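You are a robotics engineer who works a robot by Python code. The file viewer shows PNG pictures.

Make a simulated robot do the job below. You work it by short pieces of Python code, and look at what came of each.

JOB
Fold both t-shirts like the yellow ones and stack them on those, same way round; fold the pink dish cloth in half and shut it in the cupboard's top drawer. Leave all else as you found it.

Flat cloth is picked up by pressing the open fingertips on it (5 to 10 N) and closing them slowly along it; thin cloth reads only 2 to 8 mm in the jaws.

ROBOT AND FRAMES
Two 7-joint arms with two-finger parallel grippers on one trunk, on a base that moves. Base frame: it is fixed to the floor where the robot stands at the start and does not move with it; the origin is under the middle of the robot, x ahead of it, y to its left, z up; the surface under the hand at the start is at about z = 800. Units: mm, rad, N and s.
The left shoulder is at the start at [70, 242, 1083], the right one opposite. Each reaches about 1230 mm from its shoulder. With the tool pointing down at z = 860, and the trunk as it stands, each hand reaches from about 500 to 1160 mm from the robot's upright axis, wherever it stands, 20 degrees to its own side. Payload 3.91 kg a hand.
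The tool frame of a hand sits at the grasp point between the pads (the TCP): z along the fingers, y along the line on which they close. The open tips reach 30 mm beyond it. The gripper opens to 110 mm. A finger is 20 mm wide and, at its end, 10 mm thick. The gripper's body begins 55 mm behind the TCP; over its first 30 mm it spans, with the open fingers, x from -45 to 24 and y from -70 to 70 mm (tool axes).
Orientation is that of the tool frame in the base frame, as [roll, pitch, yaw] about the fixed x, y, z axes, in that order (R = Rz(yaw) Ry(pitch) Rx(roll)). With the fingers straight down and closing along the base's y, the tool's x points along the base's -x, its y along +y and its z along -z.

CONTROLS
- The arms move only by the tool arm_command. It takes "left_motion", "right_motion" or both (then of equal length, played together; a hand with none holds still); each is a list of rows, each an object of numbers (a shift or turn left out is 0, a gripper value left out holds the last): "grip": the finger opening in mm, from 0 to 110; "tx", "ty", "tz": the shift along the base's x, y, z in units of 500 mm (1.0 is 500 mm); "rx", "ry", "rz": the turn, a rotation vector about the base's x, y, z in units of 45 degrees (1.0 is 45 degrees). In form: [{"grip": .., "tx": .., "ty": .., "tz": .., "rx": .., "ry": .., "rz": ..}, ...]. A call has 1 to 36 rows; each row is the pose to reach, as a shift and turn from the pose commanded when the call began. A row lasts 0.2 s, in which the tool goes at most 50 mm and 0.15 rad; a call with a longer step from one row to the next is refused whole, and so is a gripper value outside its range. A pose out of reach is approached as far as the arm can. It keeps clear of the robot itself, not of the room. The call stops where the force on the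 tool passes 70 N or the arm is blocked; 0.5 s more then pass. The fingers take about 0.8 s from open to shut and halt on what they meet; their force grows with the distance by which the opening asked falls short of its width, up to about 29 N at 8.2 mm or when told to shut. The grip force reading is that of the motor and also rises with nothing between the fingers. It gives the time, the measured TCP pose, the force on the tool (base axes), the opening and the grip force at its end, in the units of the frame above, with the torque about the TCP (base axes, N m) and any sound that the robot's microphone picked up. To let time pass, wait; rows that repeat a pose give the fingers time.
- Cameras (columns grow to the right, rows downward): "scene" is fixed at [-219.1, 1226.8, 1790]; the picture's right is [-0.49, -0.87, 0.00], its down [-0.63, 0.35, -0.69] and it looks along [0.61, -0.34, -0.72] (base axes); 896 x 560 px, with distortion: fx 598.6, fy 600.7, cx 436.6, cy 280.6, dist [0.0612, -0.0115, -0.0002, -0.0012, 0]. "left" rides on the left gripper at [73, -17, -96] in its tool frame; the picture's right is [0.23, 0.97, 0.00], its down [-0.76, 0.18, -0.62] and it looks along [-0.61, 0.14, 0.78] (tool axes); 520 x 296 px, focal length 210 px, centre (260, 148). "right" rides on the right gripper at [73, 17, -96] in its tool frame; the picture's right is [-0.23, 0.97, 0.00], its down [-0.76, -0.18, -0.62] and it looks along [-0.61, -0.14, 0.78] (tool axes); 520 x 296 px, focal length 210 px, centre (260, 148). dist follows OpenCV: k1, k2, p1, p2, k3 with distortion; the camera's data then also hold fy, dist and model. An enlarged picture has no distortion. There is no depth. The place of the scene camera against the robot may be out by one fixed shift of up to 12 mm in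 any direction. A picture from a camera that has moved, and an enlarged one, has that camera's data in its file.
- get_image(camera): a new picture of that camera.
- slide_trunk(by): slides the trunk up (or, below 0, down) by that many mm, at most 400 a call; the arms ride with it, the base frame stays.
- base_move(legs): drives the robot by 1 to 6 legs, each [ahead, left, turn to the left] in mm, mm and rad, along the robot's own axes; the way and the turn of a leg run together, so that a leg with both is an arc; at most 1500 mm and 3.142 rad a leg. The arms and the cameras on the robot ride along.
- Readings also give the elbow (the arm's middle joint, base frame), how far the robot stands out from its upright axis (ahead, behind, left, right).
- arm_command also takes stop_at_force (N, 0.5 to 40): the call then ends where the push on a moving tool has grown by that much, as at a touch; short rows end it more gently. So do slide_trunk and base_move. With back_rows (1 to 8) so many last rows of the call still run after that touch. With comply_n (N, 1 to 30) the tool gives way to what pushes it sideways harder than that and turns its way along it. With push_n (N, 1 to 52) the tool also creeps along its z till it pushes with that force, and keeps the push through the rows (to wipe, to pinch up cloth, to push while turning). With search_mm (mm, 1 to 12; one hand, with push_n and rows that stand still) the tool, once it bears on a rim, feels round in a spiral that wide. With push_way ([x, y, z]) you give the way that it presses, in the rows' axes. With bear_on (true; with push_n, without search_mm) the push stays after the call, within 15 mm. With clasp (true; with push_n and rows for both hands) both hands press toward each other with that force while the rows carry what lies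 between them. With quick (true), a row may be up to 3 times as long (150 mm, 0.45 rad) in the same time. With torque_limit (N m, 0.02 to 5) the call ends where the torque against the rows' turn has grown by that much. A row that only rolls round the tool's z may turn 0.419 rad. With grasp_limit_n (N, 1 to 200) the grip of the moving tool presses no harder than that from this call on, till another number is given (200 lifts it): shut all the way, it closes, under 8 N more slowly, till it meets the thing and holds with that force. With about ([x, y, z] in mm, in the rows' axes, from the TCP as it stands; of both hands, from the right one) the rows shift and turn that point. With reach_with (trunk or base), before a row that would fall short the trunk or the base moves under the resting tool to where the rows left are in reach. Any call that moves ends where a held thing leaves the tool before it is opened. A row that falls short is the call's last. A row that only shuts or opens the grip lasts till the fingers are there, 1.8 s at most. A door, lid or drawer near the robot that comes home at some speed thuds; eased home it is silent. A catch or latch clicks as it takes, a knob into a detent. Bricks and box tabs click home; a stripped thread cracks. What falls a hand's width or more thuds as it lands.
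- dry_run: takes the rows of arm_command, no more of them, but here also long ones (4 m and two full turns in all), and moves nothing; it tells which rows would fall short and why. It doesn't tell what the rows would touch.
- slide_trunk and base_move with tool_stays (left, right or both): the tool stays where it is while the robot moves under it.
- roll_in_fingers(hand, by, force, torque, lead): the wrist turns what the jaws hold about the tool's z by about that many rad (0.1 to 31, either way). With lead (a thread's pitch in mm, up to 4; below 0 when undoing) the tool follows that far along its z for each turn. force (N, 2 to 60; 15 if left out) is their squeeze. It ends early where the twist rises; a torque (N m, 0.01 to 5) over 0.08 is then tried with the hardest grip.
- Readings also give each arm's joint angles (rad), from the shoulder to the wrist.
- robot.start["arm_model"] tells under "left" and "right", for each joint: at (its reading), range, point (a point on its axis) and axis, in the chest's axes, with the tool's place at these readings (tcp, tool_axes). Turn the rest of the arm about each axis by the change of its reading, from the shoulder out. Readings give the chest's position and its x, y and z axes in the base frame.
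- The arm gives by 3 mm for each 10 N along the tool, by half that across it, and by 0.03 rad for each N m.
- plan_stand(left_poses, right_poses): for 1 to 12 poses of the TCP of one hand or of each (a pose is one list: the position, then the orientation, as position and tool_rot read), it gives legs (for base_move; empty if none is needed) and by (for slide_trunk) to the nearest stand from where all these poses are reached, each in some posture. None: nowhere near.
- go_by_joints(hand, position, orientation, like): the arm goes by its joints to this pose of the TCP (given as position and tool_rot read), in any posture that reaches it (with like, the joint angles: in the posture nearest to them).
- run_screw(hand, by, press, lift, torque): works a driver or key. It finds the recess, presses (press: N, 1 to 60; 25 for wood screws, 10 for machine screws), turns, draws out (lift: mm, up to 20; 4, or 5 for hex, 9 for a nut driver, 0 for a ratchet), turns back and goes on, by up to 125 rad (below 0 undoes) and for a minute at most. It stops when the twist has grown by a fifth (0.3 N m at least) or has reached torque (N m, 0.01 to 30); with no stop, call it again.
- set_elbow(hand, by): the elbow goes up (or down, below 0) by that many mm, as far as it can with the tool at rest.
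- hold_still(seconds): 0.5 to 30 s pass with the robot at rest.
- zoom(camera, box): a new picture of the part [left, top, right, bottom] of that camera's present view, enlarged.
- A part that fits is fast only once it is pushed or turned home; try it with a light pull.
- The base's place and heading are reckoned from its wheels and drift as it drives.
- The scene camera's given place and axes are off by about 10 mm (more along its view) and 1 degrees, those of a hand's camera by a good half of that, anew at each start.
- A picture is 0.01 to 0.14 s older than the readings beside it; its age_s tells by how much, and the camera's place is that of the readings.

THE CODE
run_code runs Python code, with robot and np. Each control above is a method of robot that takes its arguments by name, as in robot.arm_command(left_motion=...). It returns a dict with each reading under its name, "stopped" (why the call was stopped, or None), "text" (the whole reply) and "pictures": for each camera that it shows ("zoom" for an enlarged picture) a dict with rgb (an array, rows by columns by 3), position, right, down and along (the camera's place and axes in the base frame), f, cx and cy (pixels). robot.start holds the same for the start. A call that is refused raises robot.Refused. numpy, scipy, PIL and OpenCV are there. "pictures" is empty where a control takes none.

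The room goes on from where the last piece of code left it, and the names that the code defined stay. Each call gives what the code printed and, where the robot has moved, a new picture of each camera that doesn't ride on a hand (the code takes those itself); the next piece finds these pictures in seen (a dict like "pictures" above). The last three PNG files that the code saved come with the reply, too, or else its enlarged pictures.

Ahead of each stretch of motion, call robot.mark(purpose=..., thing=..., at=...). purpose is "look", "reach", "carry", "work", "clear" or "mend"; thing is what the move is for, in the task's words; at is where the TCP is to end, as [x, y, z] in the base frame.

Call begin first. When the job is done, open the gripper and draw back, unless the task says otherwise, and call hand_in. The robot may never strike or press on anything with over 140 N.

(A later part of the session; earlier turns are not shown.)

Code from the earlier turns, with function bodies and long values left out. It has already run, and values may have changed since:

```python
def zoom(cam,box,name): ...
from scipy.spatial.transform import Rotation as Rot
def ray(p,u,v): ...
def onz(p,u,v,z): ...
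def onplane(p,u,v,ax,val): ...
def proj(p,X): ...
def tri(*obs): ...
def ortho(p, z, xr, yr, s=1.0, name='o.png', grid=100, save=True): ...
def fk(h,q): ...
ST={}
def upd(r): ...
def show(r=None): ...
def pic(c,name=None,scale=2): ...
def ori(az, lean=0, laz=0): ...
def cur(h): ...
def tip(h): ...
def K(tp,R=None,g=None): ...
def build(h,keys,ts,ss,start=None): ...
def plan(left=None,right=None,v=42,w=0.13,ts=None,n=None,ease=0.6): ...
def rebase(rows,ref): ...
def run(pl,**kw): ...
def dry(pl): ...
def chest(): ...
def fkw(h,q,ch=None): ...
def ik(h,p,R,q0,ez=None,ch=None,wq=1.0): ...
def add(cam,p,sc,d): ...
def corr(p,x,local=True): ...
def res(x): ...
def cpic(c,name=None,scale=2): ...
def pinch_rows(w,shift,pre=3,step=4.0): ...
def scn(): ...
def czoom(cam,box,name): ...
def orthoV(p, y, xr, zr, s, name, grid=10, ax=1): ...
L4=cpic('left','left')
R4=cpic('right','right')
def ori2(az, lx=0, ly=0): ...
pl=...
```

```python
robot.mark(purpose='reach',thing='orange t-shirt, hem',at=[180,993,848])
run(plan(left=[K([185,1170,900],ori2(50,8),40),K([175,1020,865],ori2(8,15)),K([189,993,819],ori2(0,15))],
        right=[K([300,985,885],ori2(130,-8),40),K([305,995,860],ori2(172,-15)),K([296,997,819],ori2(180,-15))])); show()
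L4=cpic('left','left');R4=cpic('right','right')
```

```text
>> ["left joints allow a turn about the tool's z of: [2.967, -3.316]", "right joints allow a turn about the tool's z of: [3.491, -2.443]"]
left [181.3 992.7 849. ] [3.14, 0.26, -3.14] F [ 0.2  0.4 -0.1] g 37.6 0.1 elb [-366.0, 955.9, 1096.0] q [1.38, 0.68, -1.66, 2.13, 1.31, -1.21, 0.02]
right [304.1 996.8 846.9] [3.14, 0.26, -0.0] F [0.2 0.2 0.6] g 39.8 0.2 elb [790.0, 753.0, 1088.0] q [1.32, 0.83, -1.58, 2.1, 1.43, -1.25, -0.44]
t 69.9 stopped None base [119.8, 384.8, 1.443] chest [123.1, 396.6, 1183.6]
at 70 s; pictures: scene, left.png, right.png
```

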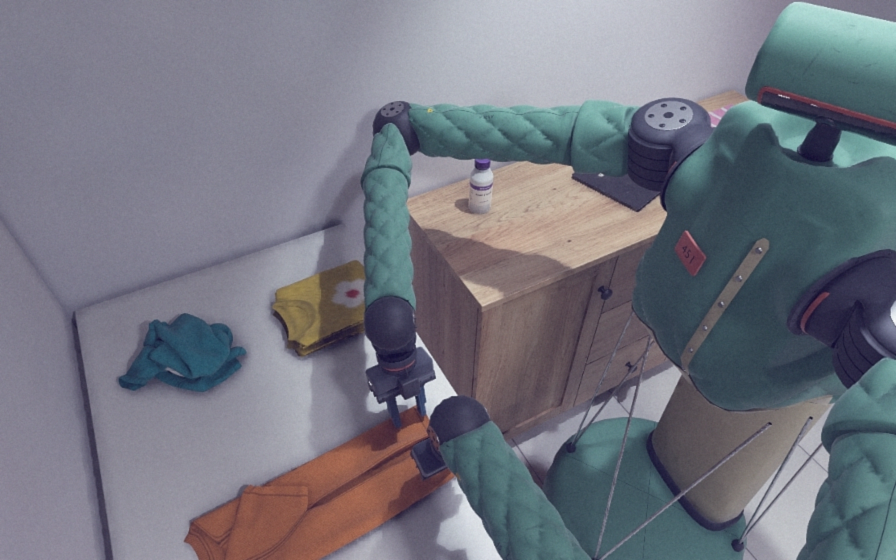

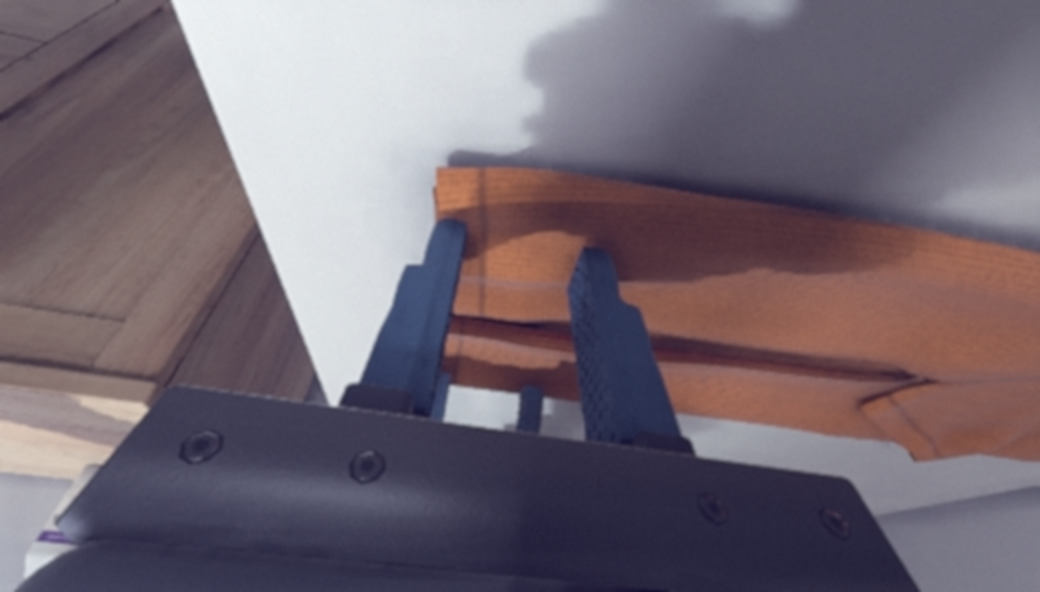

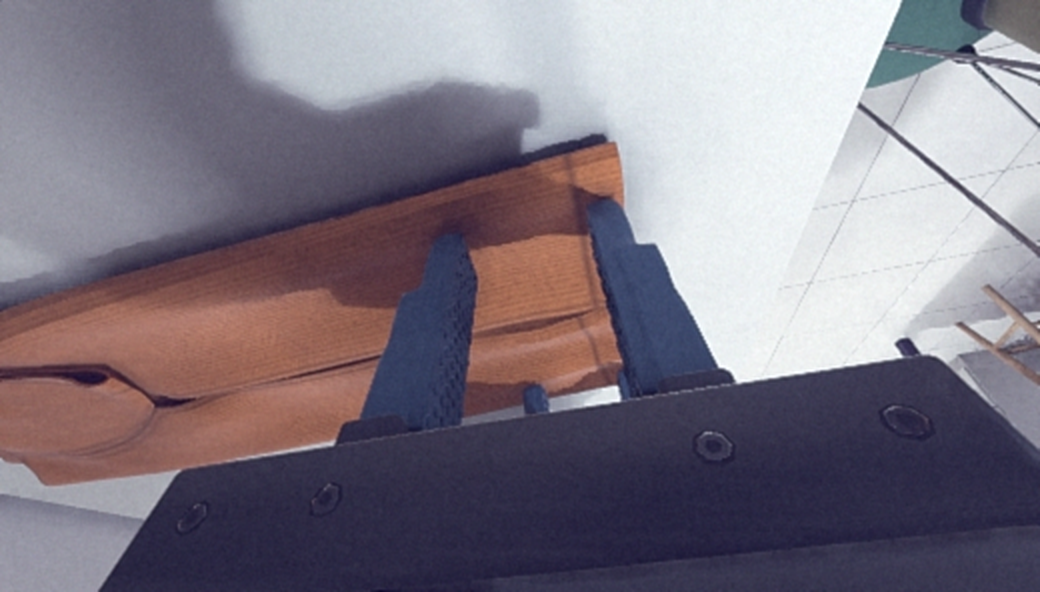

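```python
print('rack feet',onz(R4,988/2,288/2,0),onz(R4,958/2,324/2,0))
robot.mark(purpose='work',thing='orange t-shirt, pinch hem',at=[181,1009,836])
r=upd(robot.arm_command(left_motion=pinch_rows(40,[0,14],pre=8),right_motion=pinch_rows(40,[0,14],pre=8),push_n=8,push_way=[0,0,-1])); show()
print(tip('left'),tip('right'))
L4=cpic('left','left');R4=cpic('right','right')
```

```text
rack feet [-1315.5  -605.9    -0. ] [-1603.1  -651.5    -0. ]
left [ 181.2 1007.1  835.9] [-3.14, 0.26, -3.14] F [ 0.  -1.3  7.2] g 7.6 12.0 elb [-364.0, 955.0, 1088.0] q [1.36, 0.68, -1.66, 2.08, 1.32, -1.2, -0.02]
right [ 304.5 1011.3  836. ] [3.14, 0.26, 0.0] F [-0.1 -1.6  7.7] g 7.3 14.4 elb [785.0, 758.0, 1081.0] q [1.31, 0.82, -1.58, 2.06, 1.43, -1.24, -0.47]
t 74.2 stopped None base [119.8, 384.8, 1.443] chest [122.8, 395.2, 1183.6]
[ 189.  1006.9  806.9] [ 296.7 1011.2  807. ]
at 74 s; pictures: scene, left.png, right.png
```

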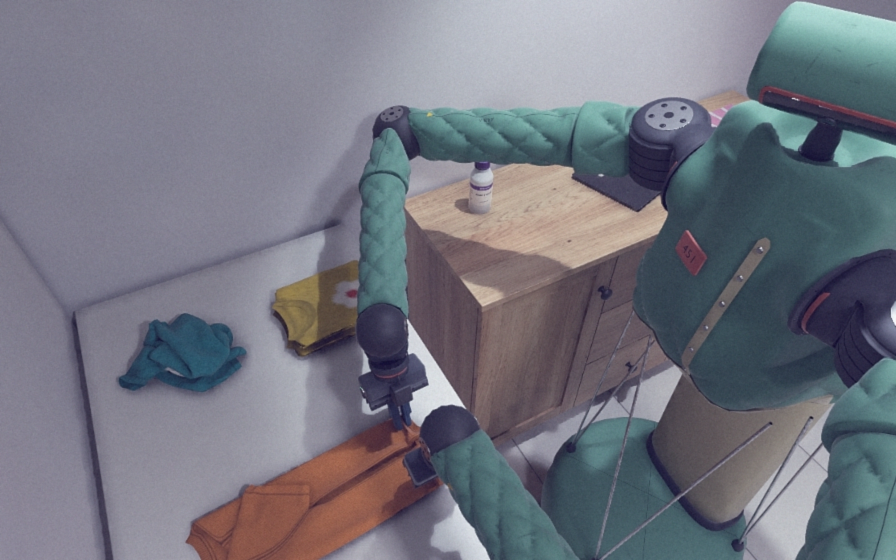

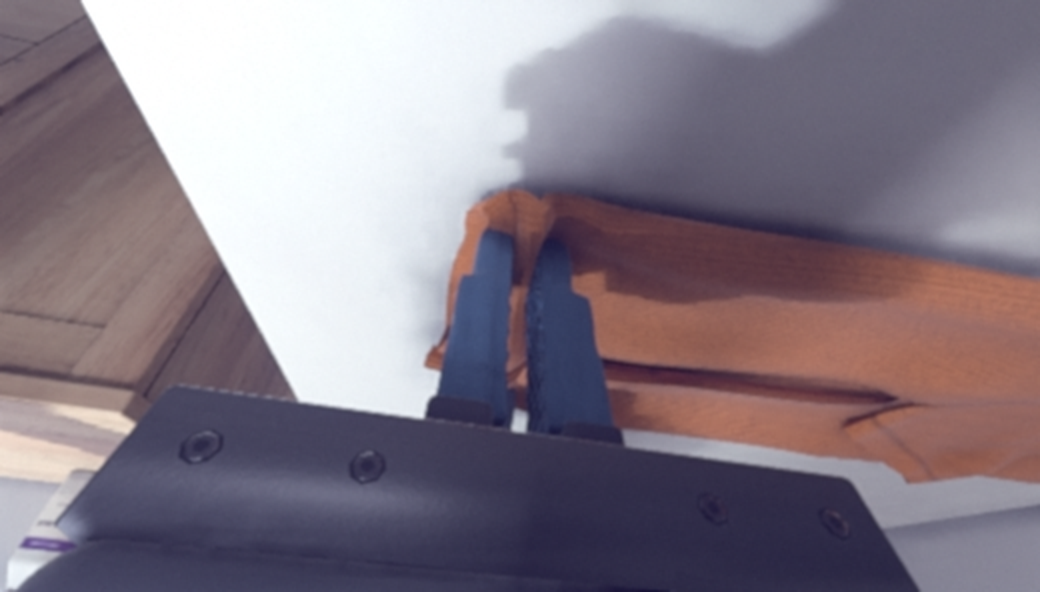

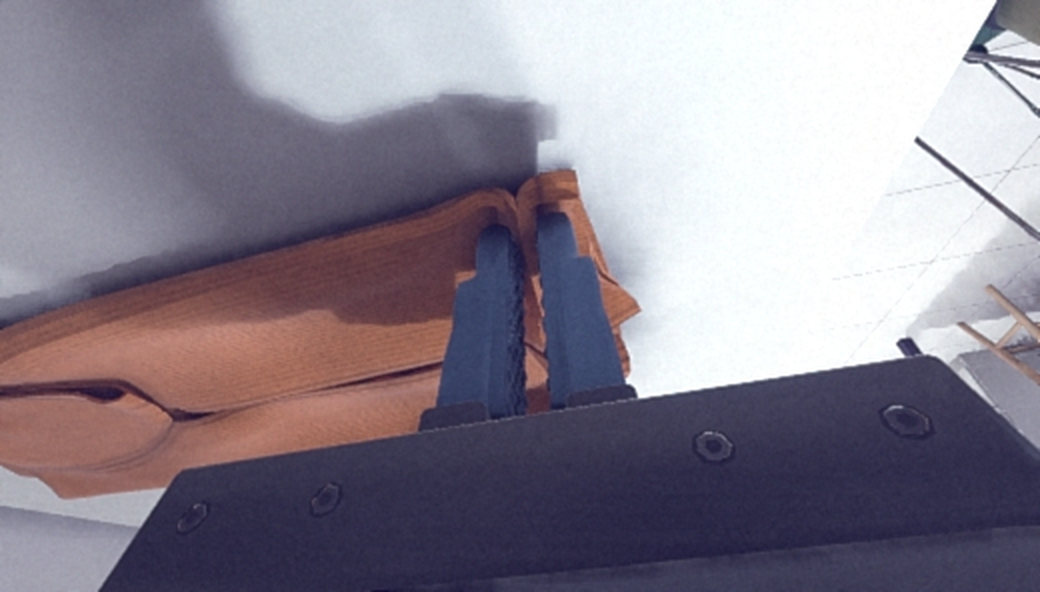

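```python
robot.mark(purpose='work',thing='orange t-shirt, fold in half',at=[165,1355,860])
path=[(1018,850,0,0),(1072,912,-4,.25),(1175,948,-10,.55),(1285,908,-16,.85),(1345,832,-20,1)]
pl=plan(left=[K([189-15*f,y-2,z],ori2(0,15,l)) for y,z,l,f in path],right=[K([297-14*f,y+1,z],ori2(180,-15,l)) for y,z,l,f in path],v=28)
run(pl); show()
L4=cpic('left','left');R4=cpic('right','right')
```

```text
>> ["left joints allow a turn about the tool's z of: [2.094, -3.84]", "right joints allow a turn about the tool's z of: [4.189, -1.745]"]
left [ 166.2 1352.8  855.4] [-2.79, 0.24, -3.05] F [0.2 0.  0.1] g 7.2 10.5 elb [-196.0, 1013.0, 1094.0] q [1.39, 0.35, -1.51, 0.98, 1.84, -1.54, -0.8]
right [ 289.5 1356.3  855.9] [2.79, 0.24, -0.08] F [-0.1 -0.1  0.7] g 6.9 13.2 elb [514.0, 940.0, 1096.0] q [1.4, 0.21, -1.5, 0.78, 1.8, -1.66, -1.09]
t 79.9 stopped None base [119.8, 384.8, 1.443] chest [122.1, 401.1, 1183.7]
at 82 s; pictures: scene, left.png, right.png
```

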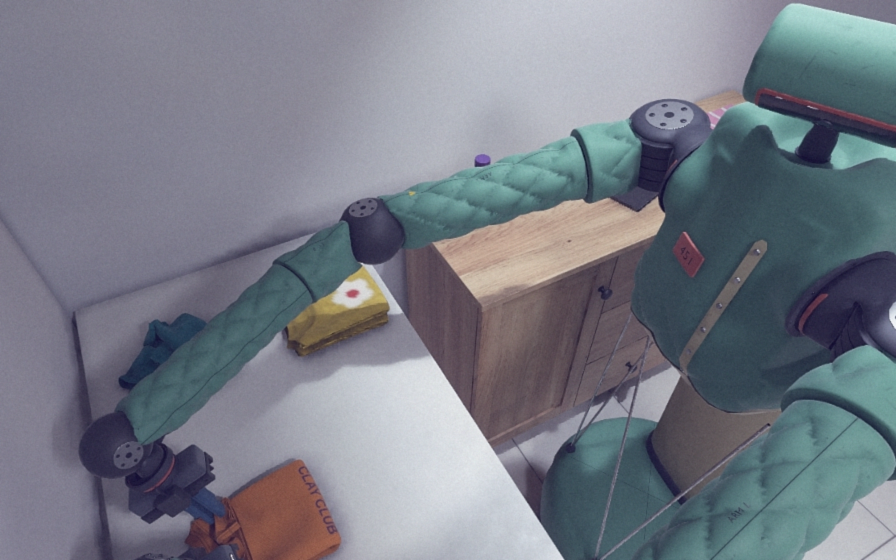

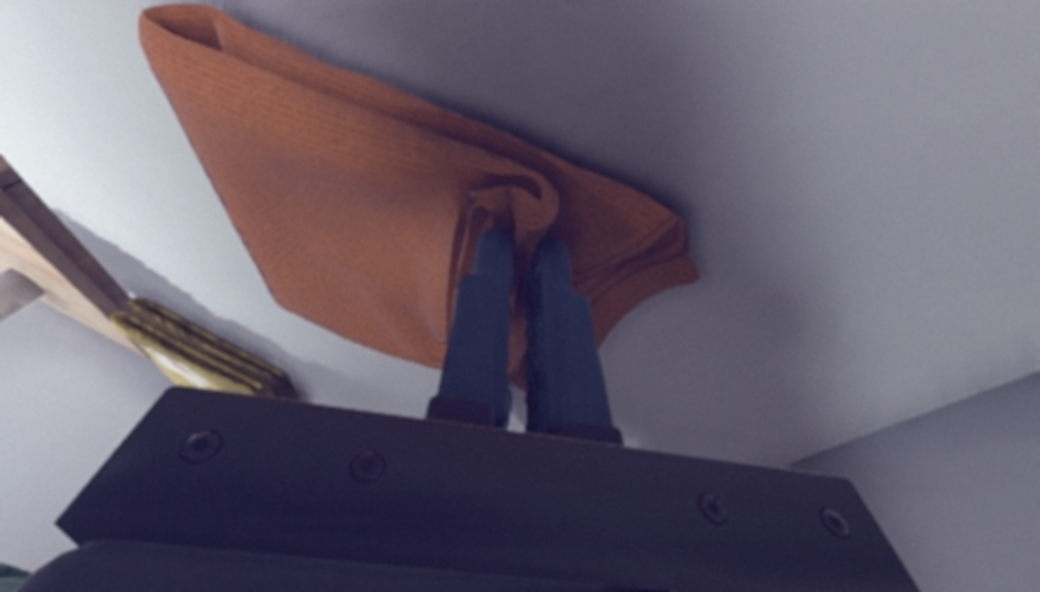

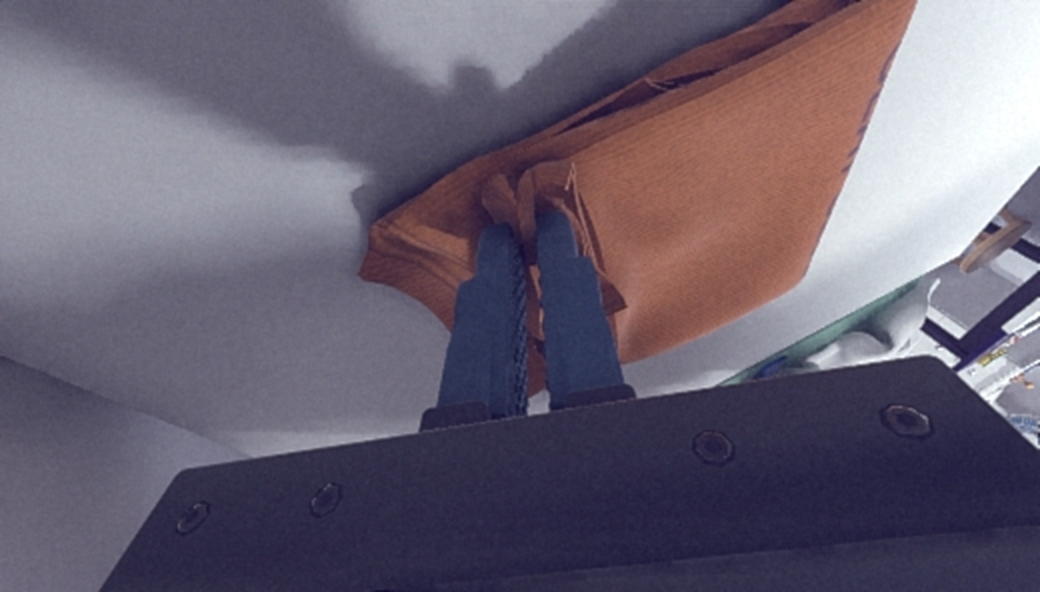

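```python
robot.mark(purpose='work',thing='orange t-shirt, smooth the hem',at=[165,1420,860])
run(plan(left=[K([174,1342,833],ori2(0,15,-8),44)],right=[K([283,1345,833],ori2(180,-15,-8),44)],n=4)); show()
L4=cpic('left','left');R4=cpic('right','right')
Zl=czoom('left',[200,50,360,160],None)
orthoV(Zl,152,(1270,1430),(785,875),6,'o1',ax=0)
```

```text
>> ["left joints allow a turn about the tool's z of: [2.094, -3.84]", "right joints allow a turn about the tool's z of: [4.014, -1.92]"]
left [ 166.8 1345.8  862.2] [-3.0, 0.26, -3.1] F [ 0.2 -0.1 -0.2] g 44.0 0.0 elb [-238.0, 1007.0, 1107.0] q [1.42, 0.43, -1.55, 1.16, 1.73, -1.36, -0.73]
right [ 292.1 1348.7  862.5] [2.99, 0.26, -0.04] F [0.  0.2 0.5] g 44.0 0.1 elb [573.0, 920.0, 1101.0] q [1.41, 0.33, -1.51, 1.01, 1.74, -1.46, -1.02]
t 84.1 stopped None base [119.8, 384.8, 1.443] chest [122.3, 400.7, 1183.6]
at 87 s; pictures: scene, left.png, right.png, o1.png
```

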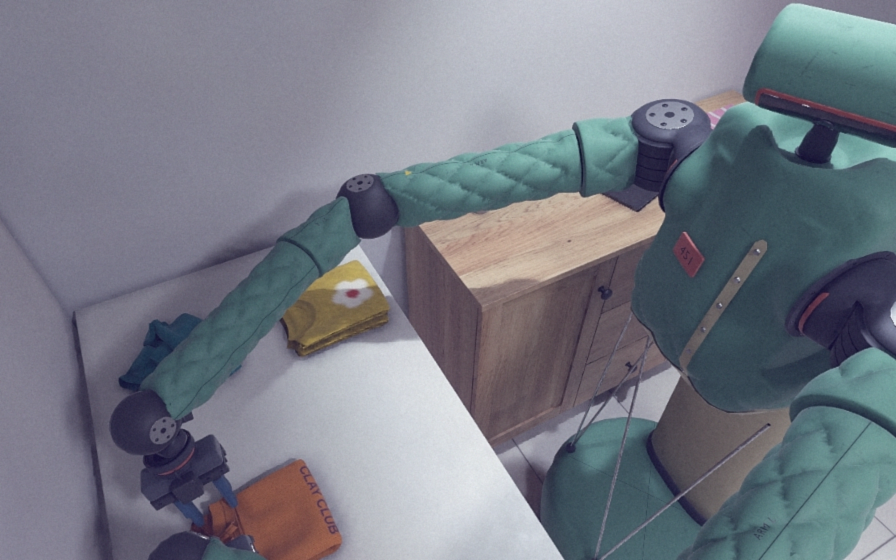

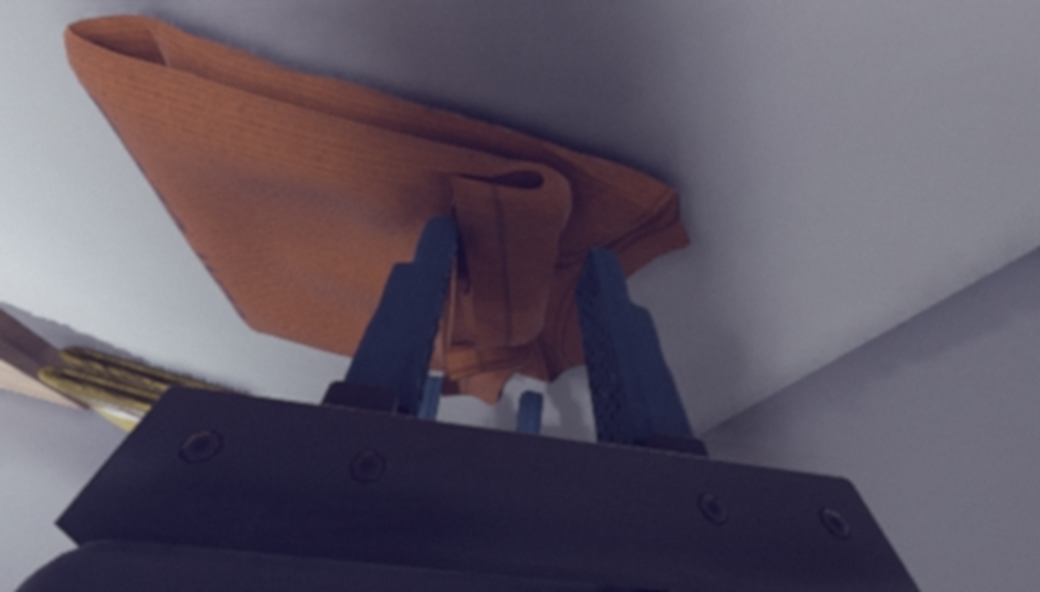

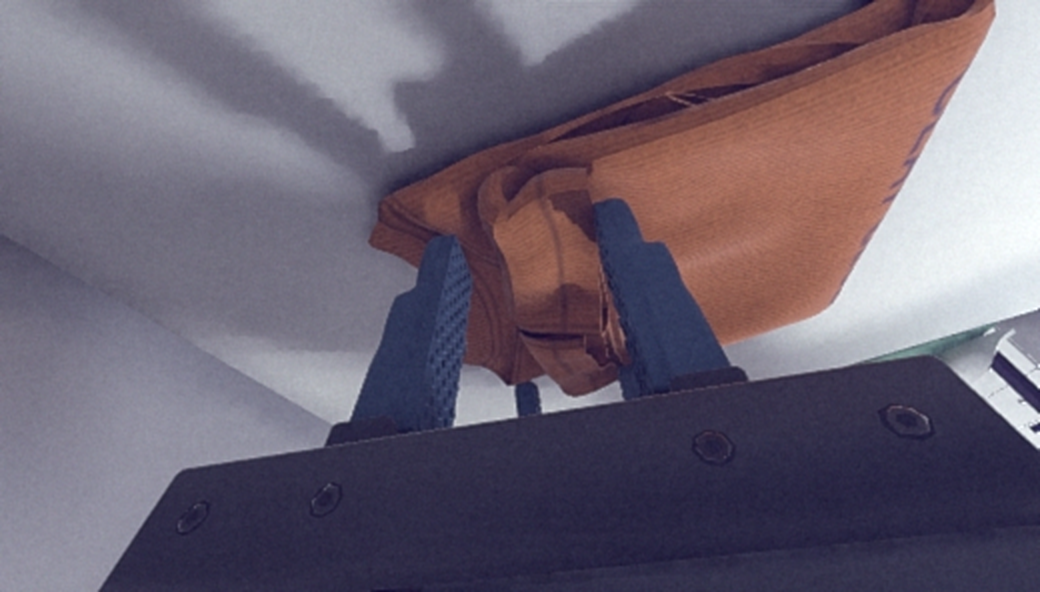

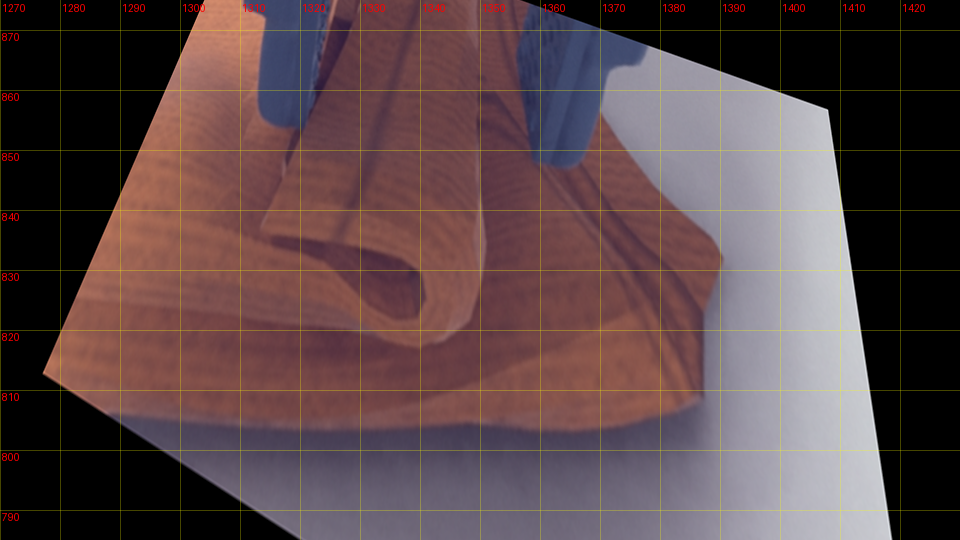

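```python
path=[(1332,838,2,56),(1333,830,10,None),(1380,829,10,None),(1428,826,10,None),(1420,890,8,None)]
pl=plan(left=[K([178,y,z],ori2(0,15,l),g) for y,z,l,g in path],right=[K([280,y+1,z],ori2(180,-15,l),g) for y,z,l,g in path],v=20,ts=np.cumsum([0,2,1.2,2.6,2.6,3]))
run(pl); show()
L4=cpic('left','left');R4=cpic('right','right')
```

```text
>> ["left joints allow a turn about the tool's z of: [2.094, -3.84]", "right joints allow a turn about the tool's z of: [4.014, -1.745]"]
left [ 169.6 1416.5  918.6] [3.0, 0.26, 3.1] F [ 0.1  0.4 -0.3] g 56.0 0.1 elb [-225.0, 1014.0, 1139.0] q [1.48, 0.41, -1.55, 1.11, 1.57, -1.23, -0.78]
right [ 287.4 1417.1  918.1] [-2.99, 0.26, 0.04] F [0.  0.5 0.4] g 56.2 0.0 elb [559.0, 930.0, 1131.0] q [1.46, 0.3, -1.5, 0.96, 1.62, -1.28, -1.08]
t 94.1 stopped None base [119.8, 384.8, 1.443] chest [122.5, 400.7, 1183.4]
at 94 s; pictures: scene, left.png, right.png
```

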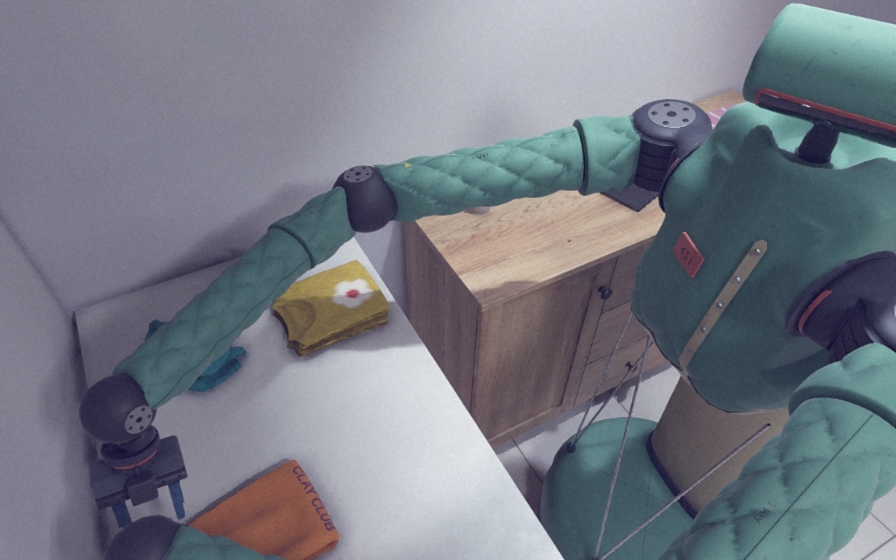

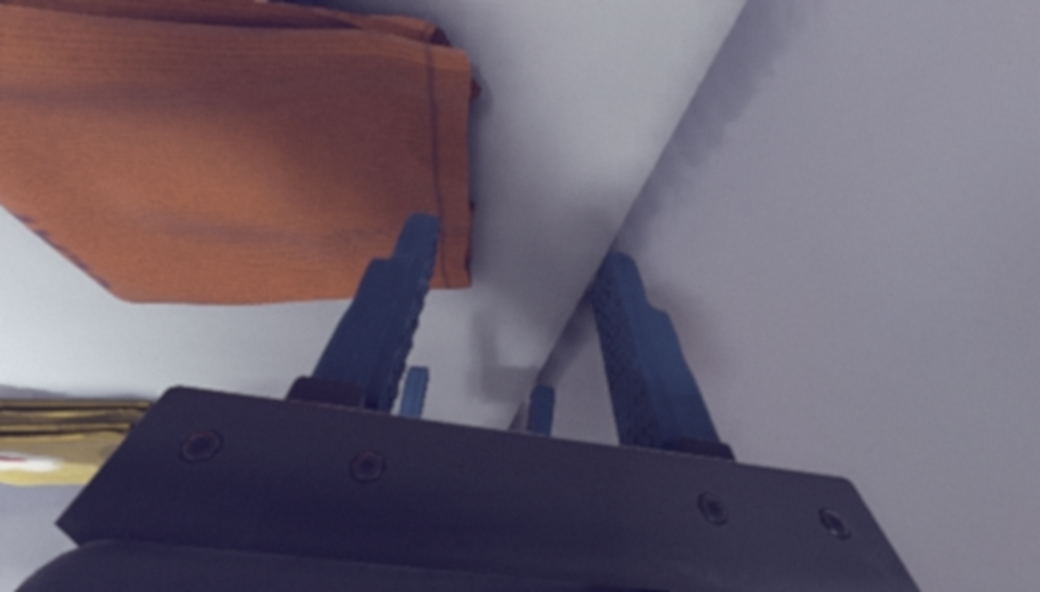

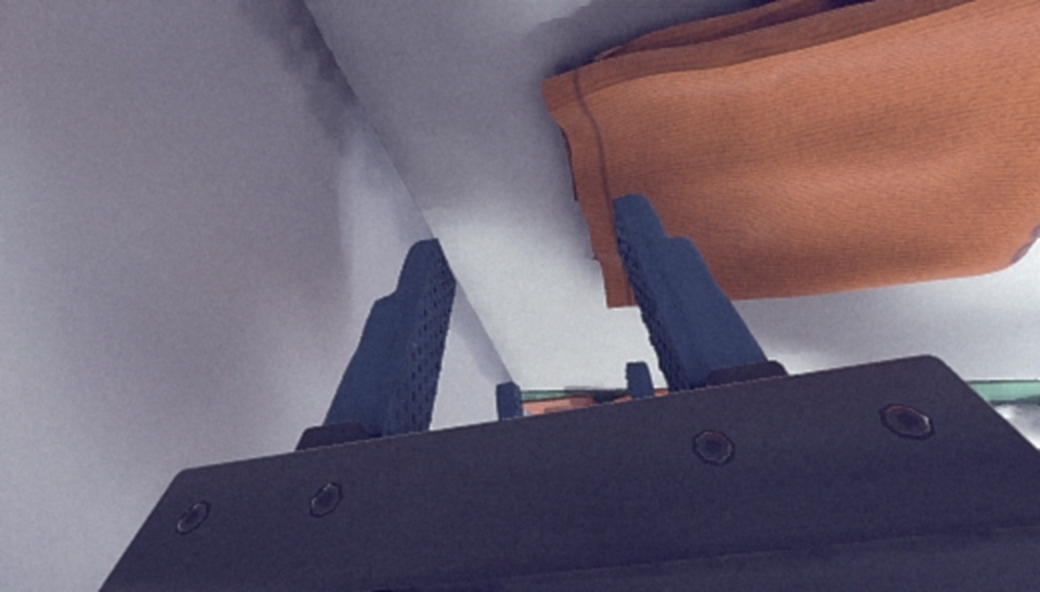

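```python
for k,b in dict(hemL=(468,51),hemR=(471,287),foldR=(120,299)).items(): print(k,onz(L4,b[0]/2,b[1]/2,820))
for k,b in dict(hemR=(541,83),hemL=(608,307),foldL=(1020,263)).items(): print(k,onz(R4,b[0]/2,b[1]/2,820))
Sx=scn(); print([onz(Sx,u,v,820) for u,v in[(293,460),(338,535)]])
robot.mark(purpose='reach',thing='orange t-shirt, turn it round',at=[229,1292,860])
run(plan(left=[K([200,1345,890],ori2(0,8),110),K([226,1296,865],ori(0)),K([228,1292,835])],
         right=[K([380,1320,950],ori2(180,-12),60),K([450,1230,980],ori2(180,-10)),K([470,1200,985])])); show()
r=upd(robot.arm_command(left_motion=[{}]*8,push_n=4)); show(); print(tip('left'),ST['left_ft_torque'])
L4=cpic('left','left');R4=cpic('right','right')
```

```text
hemL [ 147.2 1397.1  820. ]
hemR [ 295.1 1415.2  820. ]
foldR [ 330.7 1200.2  820. ]
hemR [ 296.  1418.3  820. ]
hemL [ 133.2 1400.7  820. ]
foldL [ 151.7 1179.4  820. ]
[array([ 320.2, 1212.7,  820. ]), array([ 163.9, 1190.9,  820. ])]
>> ["left joints allow a turn about the tool's z of: [2.443, -3.491]", "right joints allow a turn about the tool's z of: [3.84, -2.094]"]
left [ 228.3 1291.5  865.5] [3.14, 0.0, 3.14] F [ 0.5  0.8 -0.1] g 110.0 0.1 elb [-197.0, 1019.0, 1142.0] q [1.5, 0.35, -1.68, 1.31, 1.53, -1.41, -0.48]
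right [ 474.9 1199.7 1014.6] [3.14, 0.18, -0.0] F [0.2 0.  0.5] g 59.2 0.1 elb [785.0, 773.0, 1183.0] q [1.56, 0.81, -1.5, 1.61, 1.7, -1.52, -0.9]
t 97.3 stopped None base [119.8, 384.8, 1.443] chest [124.9, 399.0, 1184.2]
left [ 228.4 1292.1  852.2] [3.14, 0.0, 3.14] F [ 0.4  0.  -0.1] g 110.0 0.1 elb [-195.0, 1019.0, 1134.0] q [1.48, 0.35, -1.68, 1.3, 1.52, -1.4, -0.48]
right [ 475.7 1199.9 1014.6] [3.14, 0.18, -0.0] F [0.2 0.3 0.6] g 59.2 0.0 elb [785.0, 773.0, 1183.0] q [1.56, 0.81, -1.5, 1.61, 1.7, -1.52, -0.9]
t 99.3 stopped None base [119.8, 384.8, 1.443] chest [125.1, 399.0, 1184.2]
[ 228.5 1292.1  822.2] [-0.01, 0.05, -0.02]
at 99 s; pictures: scene, left.png, right.png
```

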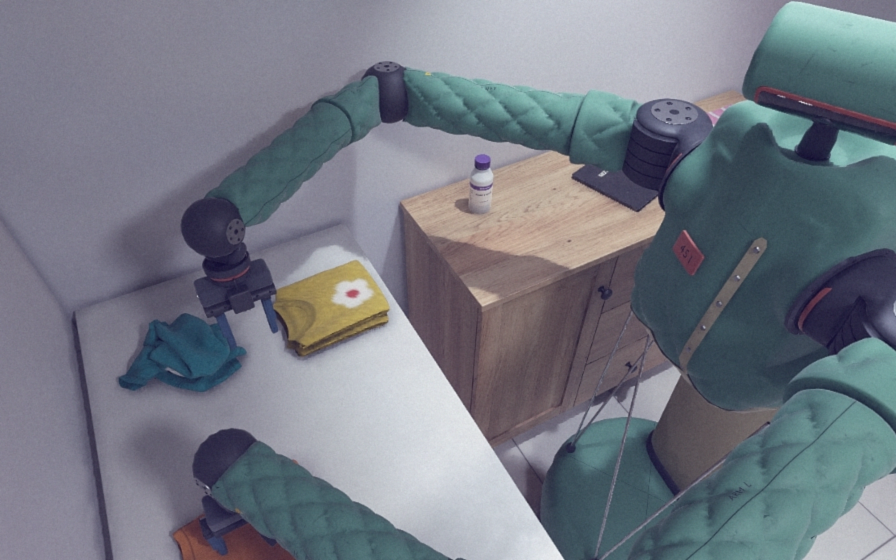

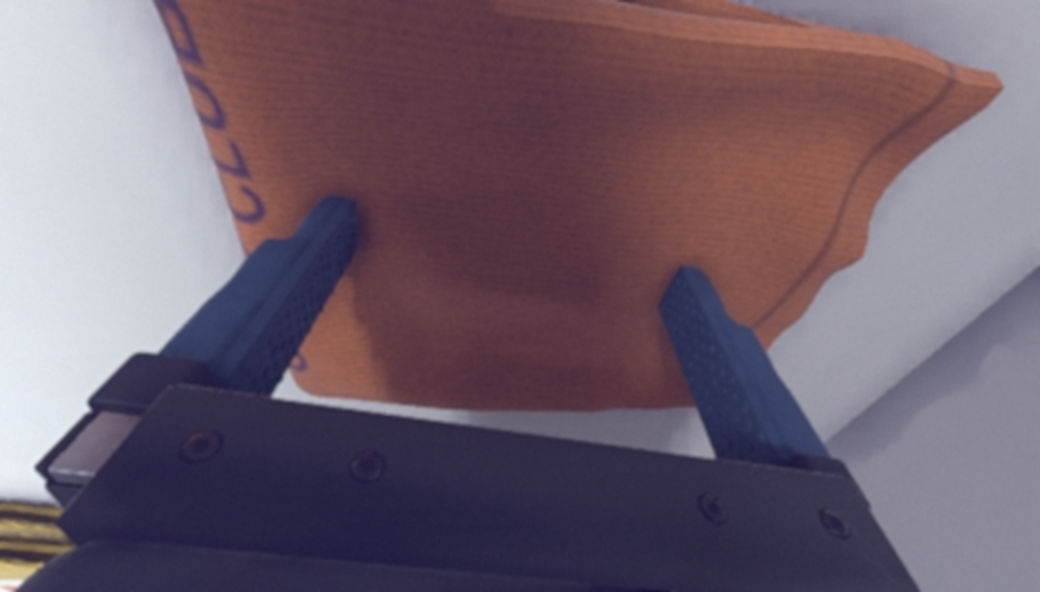

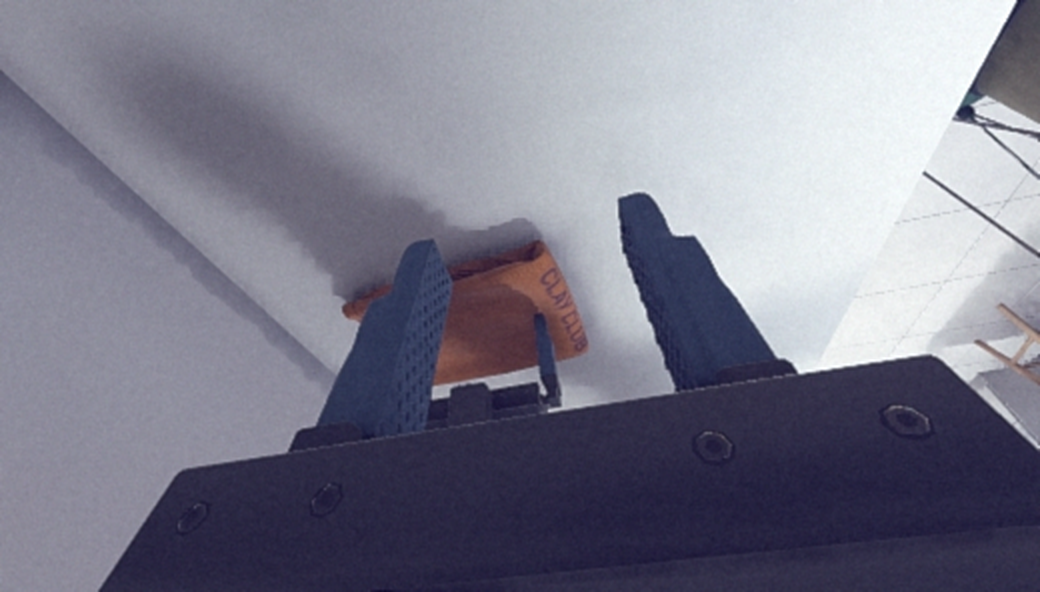

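```python
robot.mark(purpose='work',thing='orange t-shirt, turn it round',at=[270,1240,840])
rows=[{}]*10+[dict(rz=a/45) for a in (4,10,17,24,30,35,35)]
r=upd(robot.arm_command(left_motion=rows,push_n=4)); show(); print(tip('left'),ST['left_ft_torque'])
L4=cpic('left','left');R4=cpic('right',None)
Zr=czoom('right',[150,90,330,210],'z1')
```

```text
left [ 228.4 1292.   840.2] [3.14, -0.0, -2.53] F [0.1 0.1 4.7] g 109.9 0.1 elb [-193.0, 1017.0, 1117.0] q [1.44, 0.35, -1.65, 1.29, 1.48, -1.42, 0.12]
right [ 475.6 1199.8 1014.7] [3.14, 0.18, -0.0] F [0.1 0.2 0.6] g 59.2 0.1 elb [785.0, 773.0, 1183.0] q [1.56, 0.81, -1.5, 1.61, 1.7, -1.52, -0.9]
t 103.0 stopped None base [119.8, 384.8, 1.443] chest [125.0, 398.5, 1184.3]
[ 228.3 1291.9  810.2] [-0.1, 0.02, -0.11]
at 103 s; pictures: scene, left.png, z1.png
```

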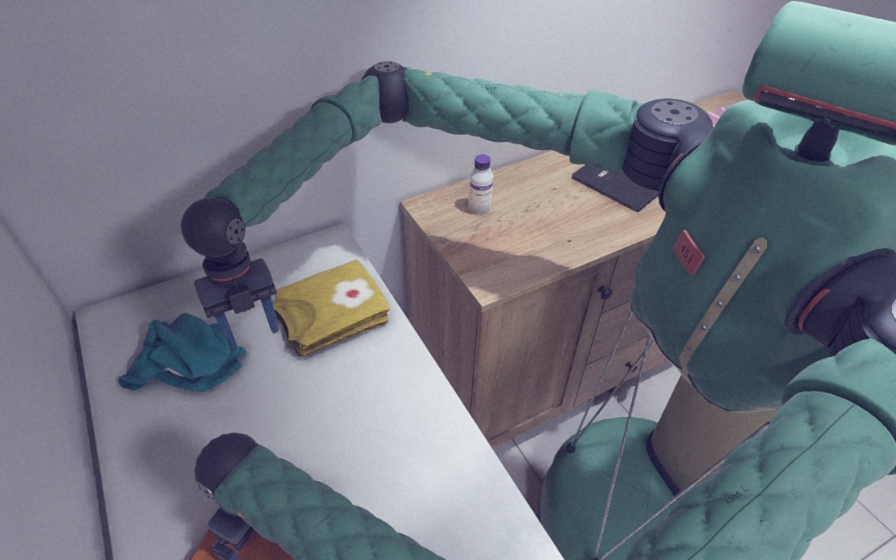

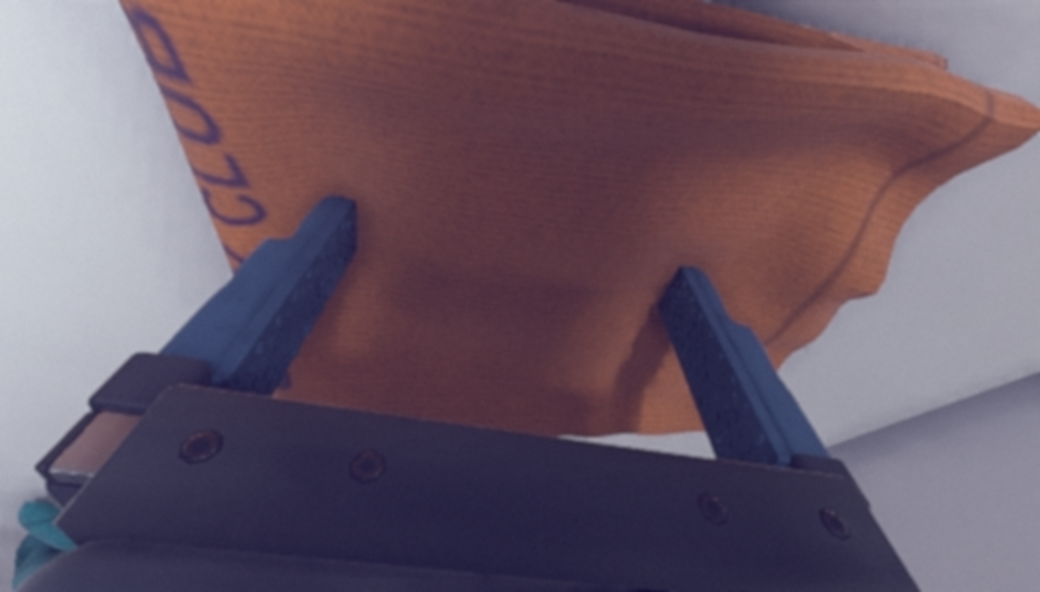

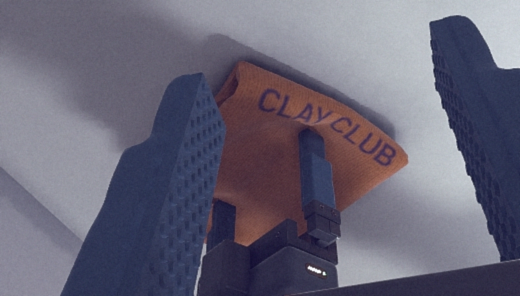

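```python
n=11
rows=[]
for i in range(1,n+1):
    u=i/n; s=0.5*u+0.5*u*u*(3-2*u)
    rows.append(dict(rz=65*s/45,tx=20*s/500,ty=-25*s/500))
r=upd(robot.arm_command(left_motion=rows,push_n=3)); show(); print(tip('left'),ST['left_ft_torque'])
L4=cpic('left','left');R4=cpic('right',None)
Zr=czoom('right',[150,90,330,210],'z1')
```

```text
left [ 248.4 1266.6  841. ] [-3.14, 0.0, -1.4] F [0.3 0.3 2.9] g 109.9 0.0 elb [-191.0, 1014.0, 1094.0] q [1.4, 0.34, -1.57, 1.35, 1.42, -1.47, 1.31]
right [ 475.6 1199.8 1014.7] [3.14, 0.18, -0.0] F [0.1 0.2 0.5] g 59.2 0.1 elb [785.0, 773.0, 1183.0] q [1.56, 0.81, -1.5, 1.61, 1.7, -1.52, -0.9]
t 105.8 stopped None base [119.8, 384.8, 1.443] chest [125.1, 398.5, 1184.2]
[ 248.5 1266.6  811. ] [-0.03, 0.0, -0.08]
at 108 s; pictures: scene, left.png, z1.png
```

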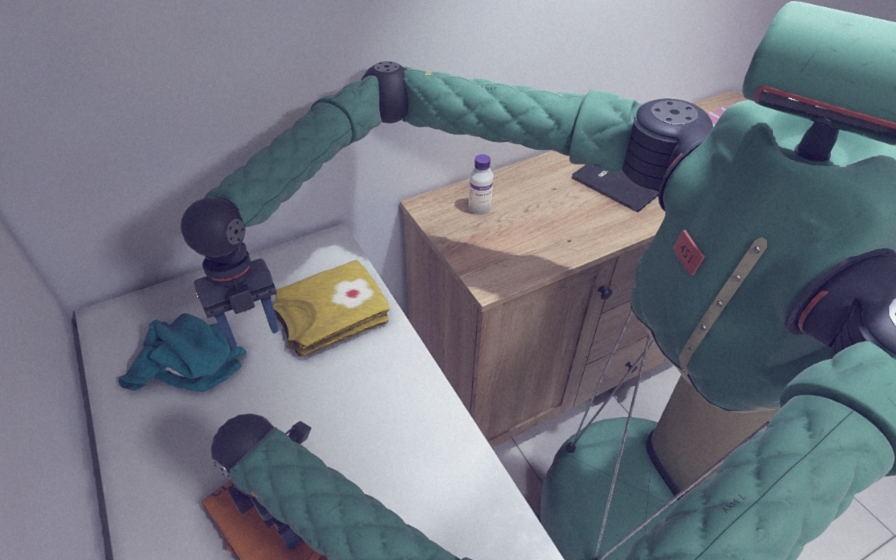

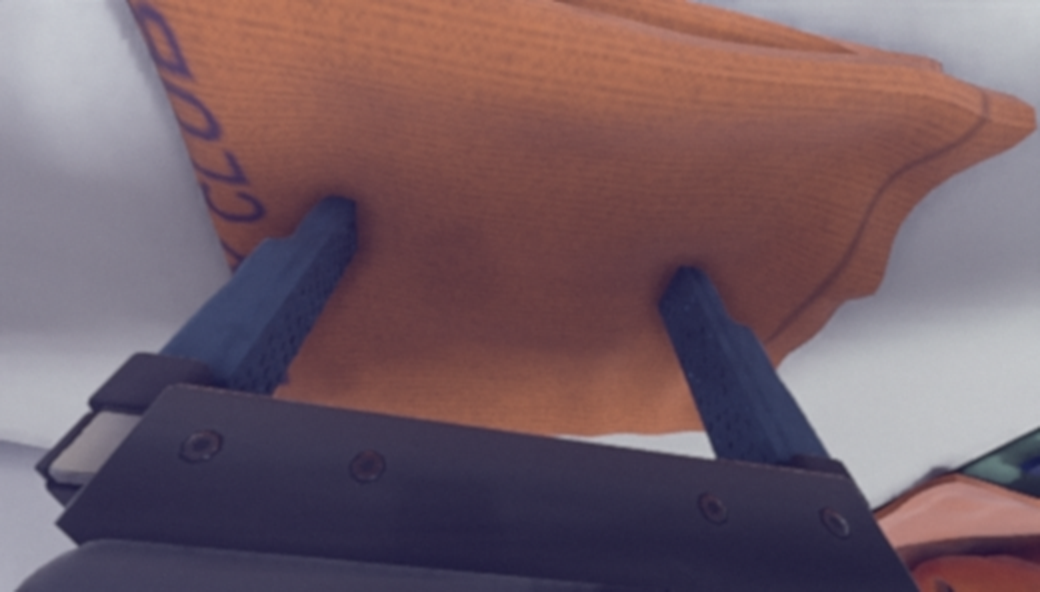

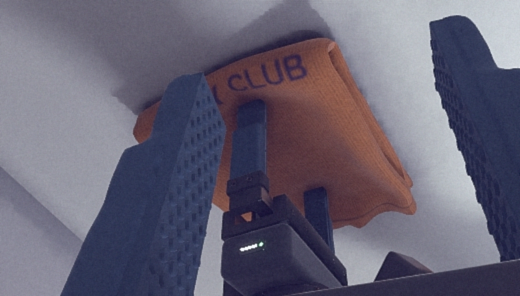

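```python
n=12
rows=[]
for i in range(1,n+1):
    u=i/n; s=0.5*u+0.5*u*u*(3-2*u)
    rows.append(dict(rz=75*s/45,tx=22*s/500,ty=-35*s/500))
r=upd(robot.arm_command(left_motion=rows,push_n=3)); show()
robot.mark(purpose='reach',thing='orange t-shirt, folded',at=[190,1130,940])
pl=plan(left=[K([268,1228,860],ori(172)),K([225,1170,915],ori2(90,5),80),K([200,1135,915],ori2(0,15),56)],
        right=[K([465,1195,980],ori2(180,-10)),K([420,1160,950],ori2(180,-13),56),K([360,1140,915],ori2(180,-15))],w=0.145)
run(pl); show()
L4=cpic('left','left');R4=cpic('right','right')
```

```text
left [ 270.6 1231.4  840.5] [-3.14, 0.0, -0.09] F [0.6 0.6 3.2] g 109.9 0.1 elb [-186.0, 1007.0, 1056.0] q [1.31, 0.33, -1.46, 1.42, 1.32, -1.55, 2.68]
right [ 475.7 1199.8 1014.8] [3.14, 0.18, -0.0] F [0.1 0.3 0.4] g 59.2 0.0 elb [785.0, 773.0, 1183.0] q [1.56, 0.81, -1.5, 1.61, 1.7, -1.52, -0.9]
t 114.2 stopped None base [119.8, 384.8, 1.443] chest [125.3, 398.3, 1184.3]
>> ["left joints allow a turn about the tool's z of: [2.618, -3.491]", "right joints allow a turn about the tool's z of: [3.665, -2.269]"]
left [ 192.1 1135.4  942.4] [3.14, 0.26, -3.14] F [ 0.1  0.2 -0.2] g 56.0 0.1 elb [-335.0, 973.0, 1105.0] q [1.39, 0.62, -1.43, 1.85, 1.48, -1.38, -0.23]
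right [ 367.2 1140.1  944.8] [3.14, 0.26, 0.0] F [0.4 0.1 0.3] g 56.2 0.0 elb [775.0, 782.0, 1140.0] q [1.46, 0.78, -1.51, 1.8, 1.65, -1.37, -0.71]
t 122.0 stopped None base [119.8, 384.8, 1.443] chest [123.4, 397.9, 1182.9]
at 122 s; pictures: scene, left.png, right.png
```

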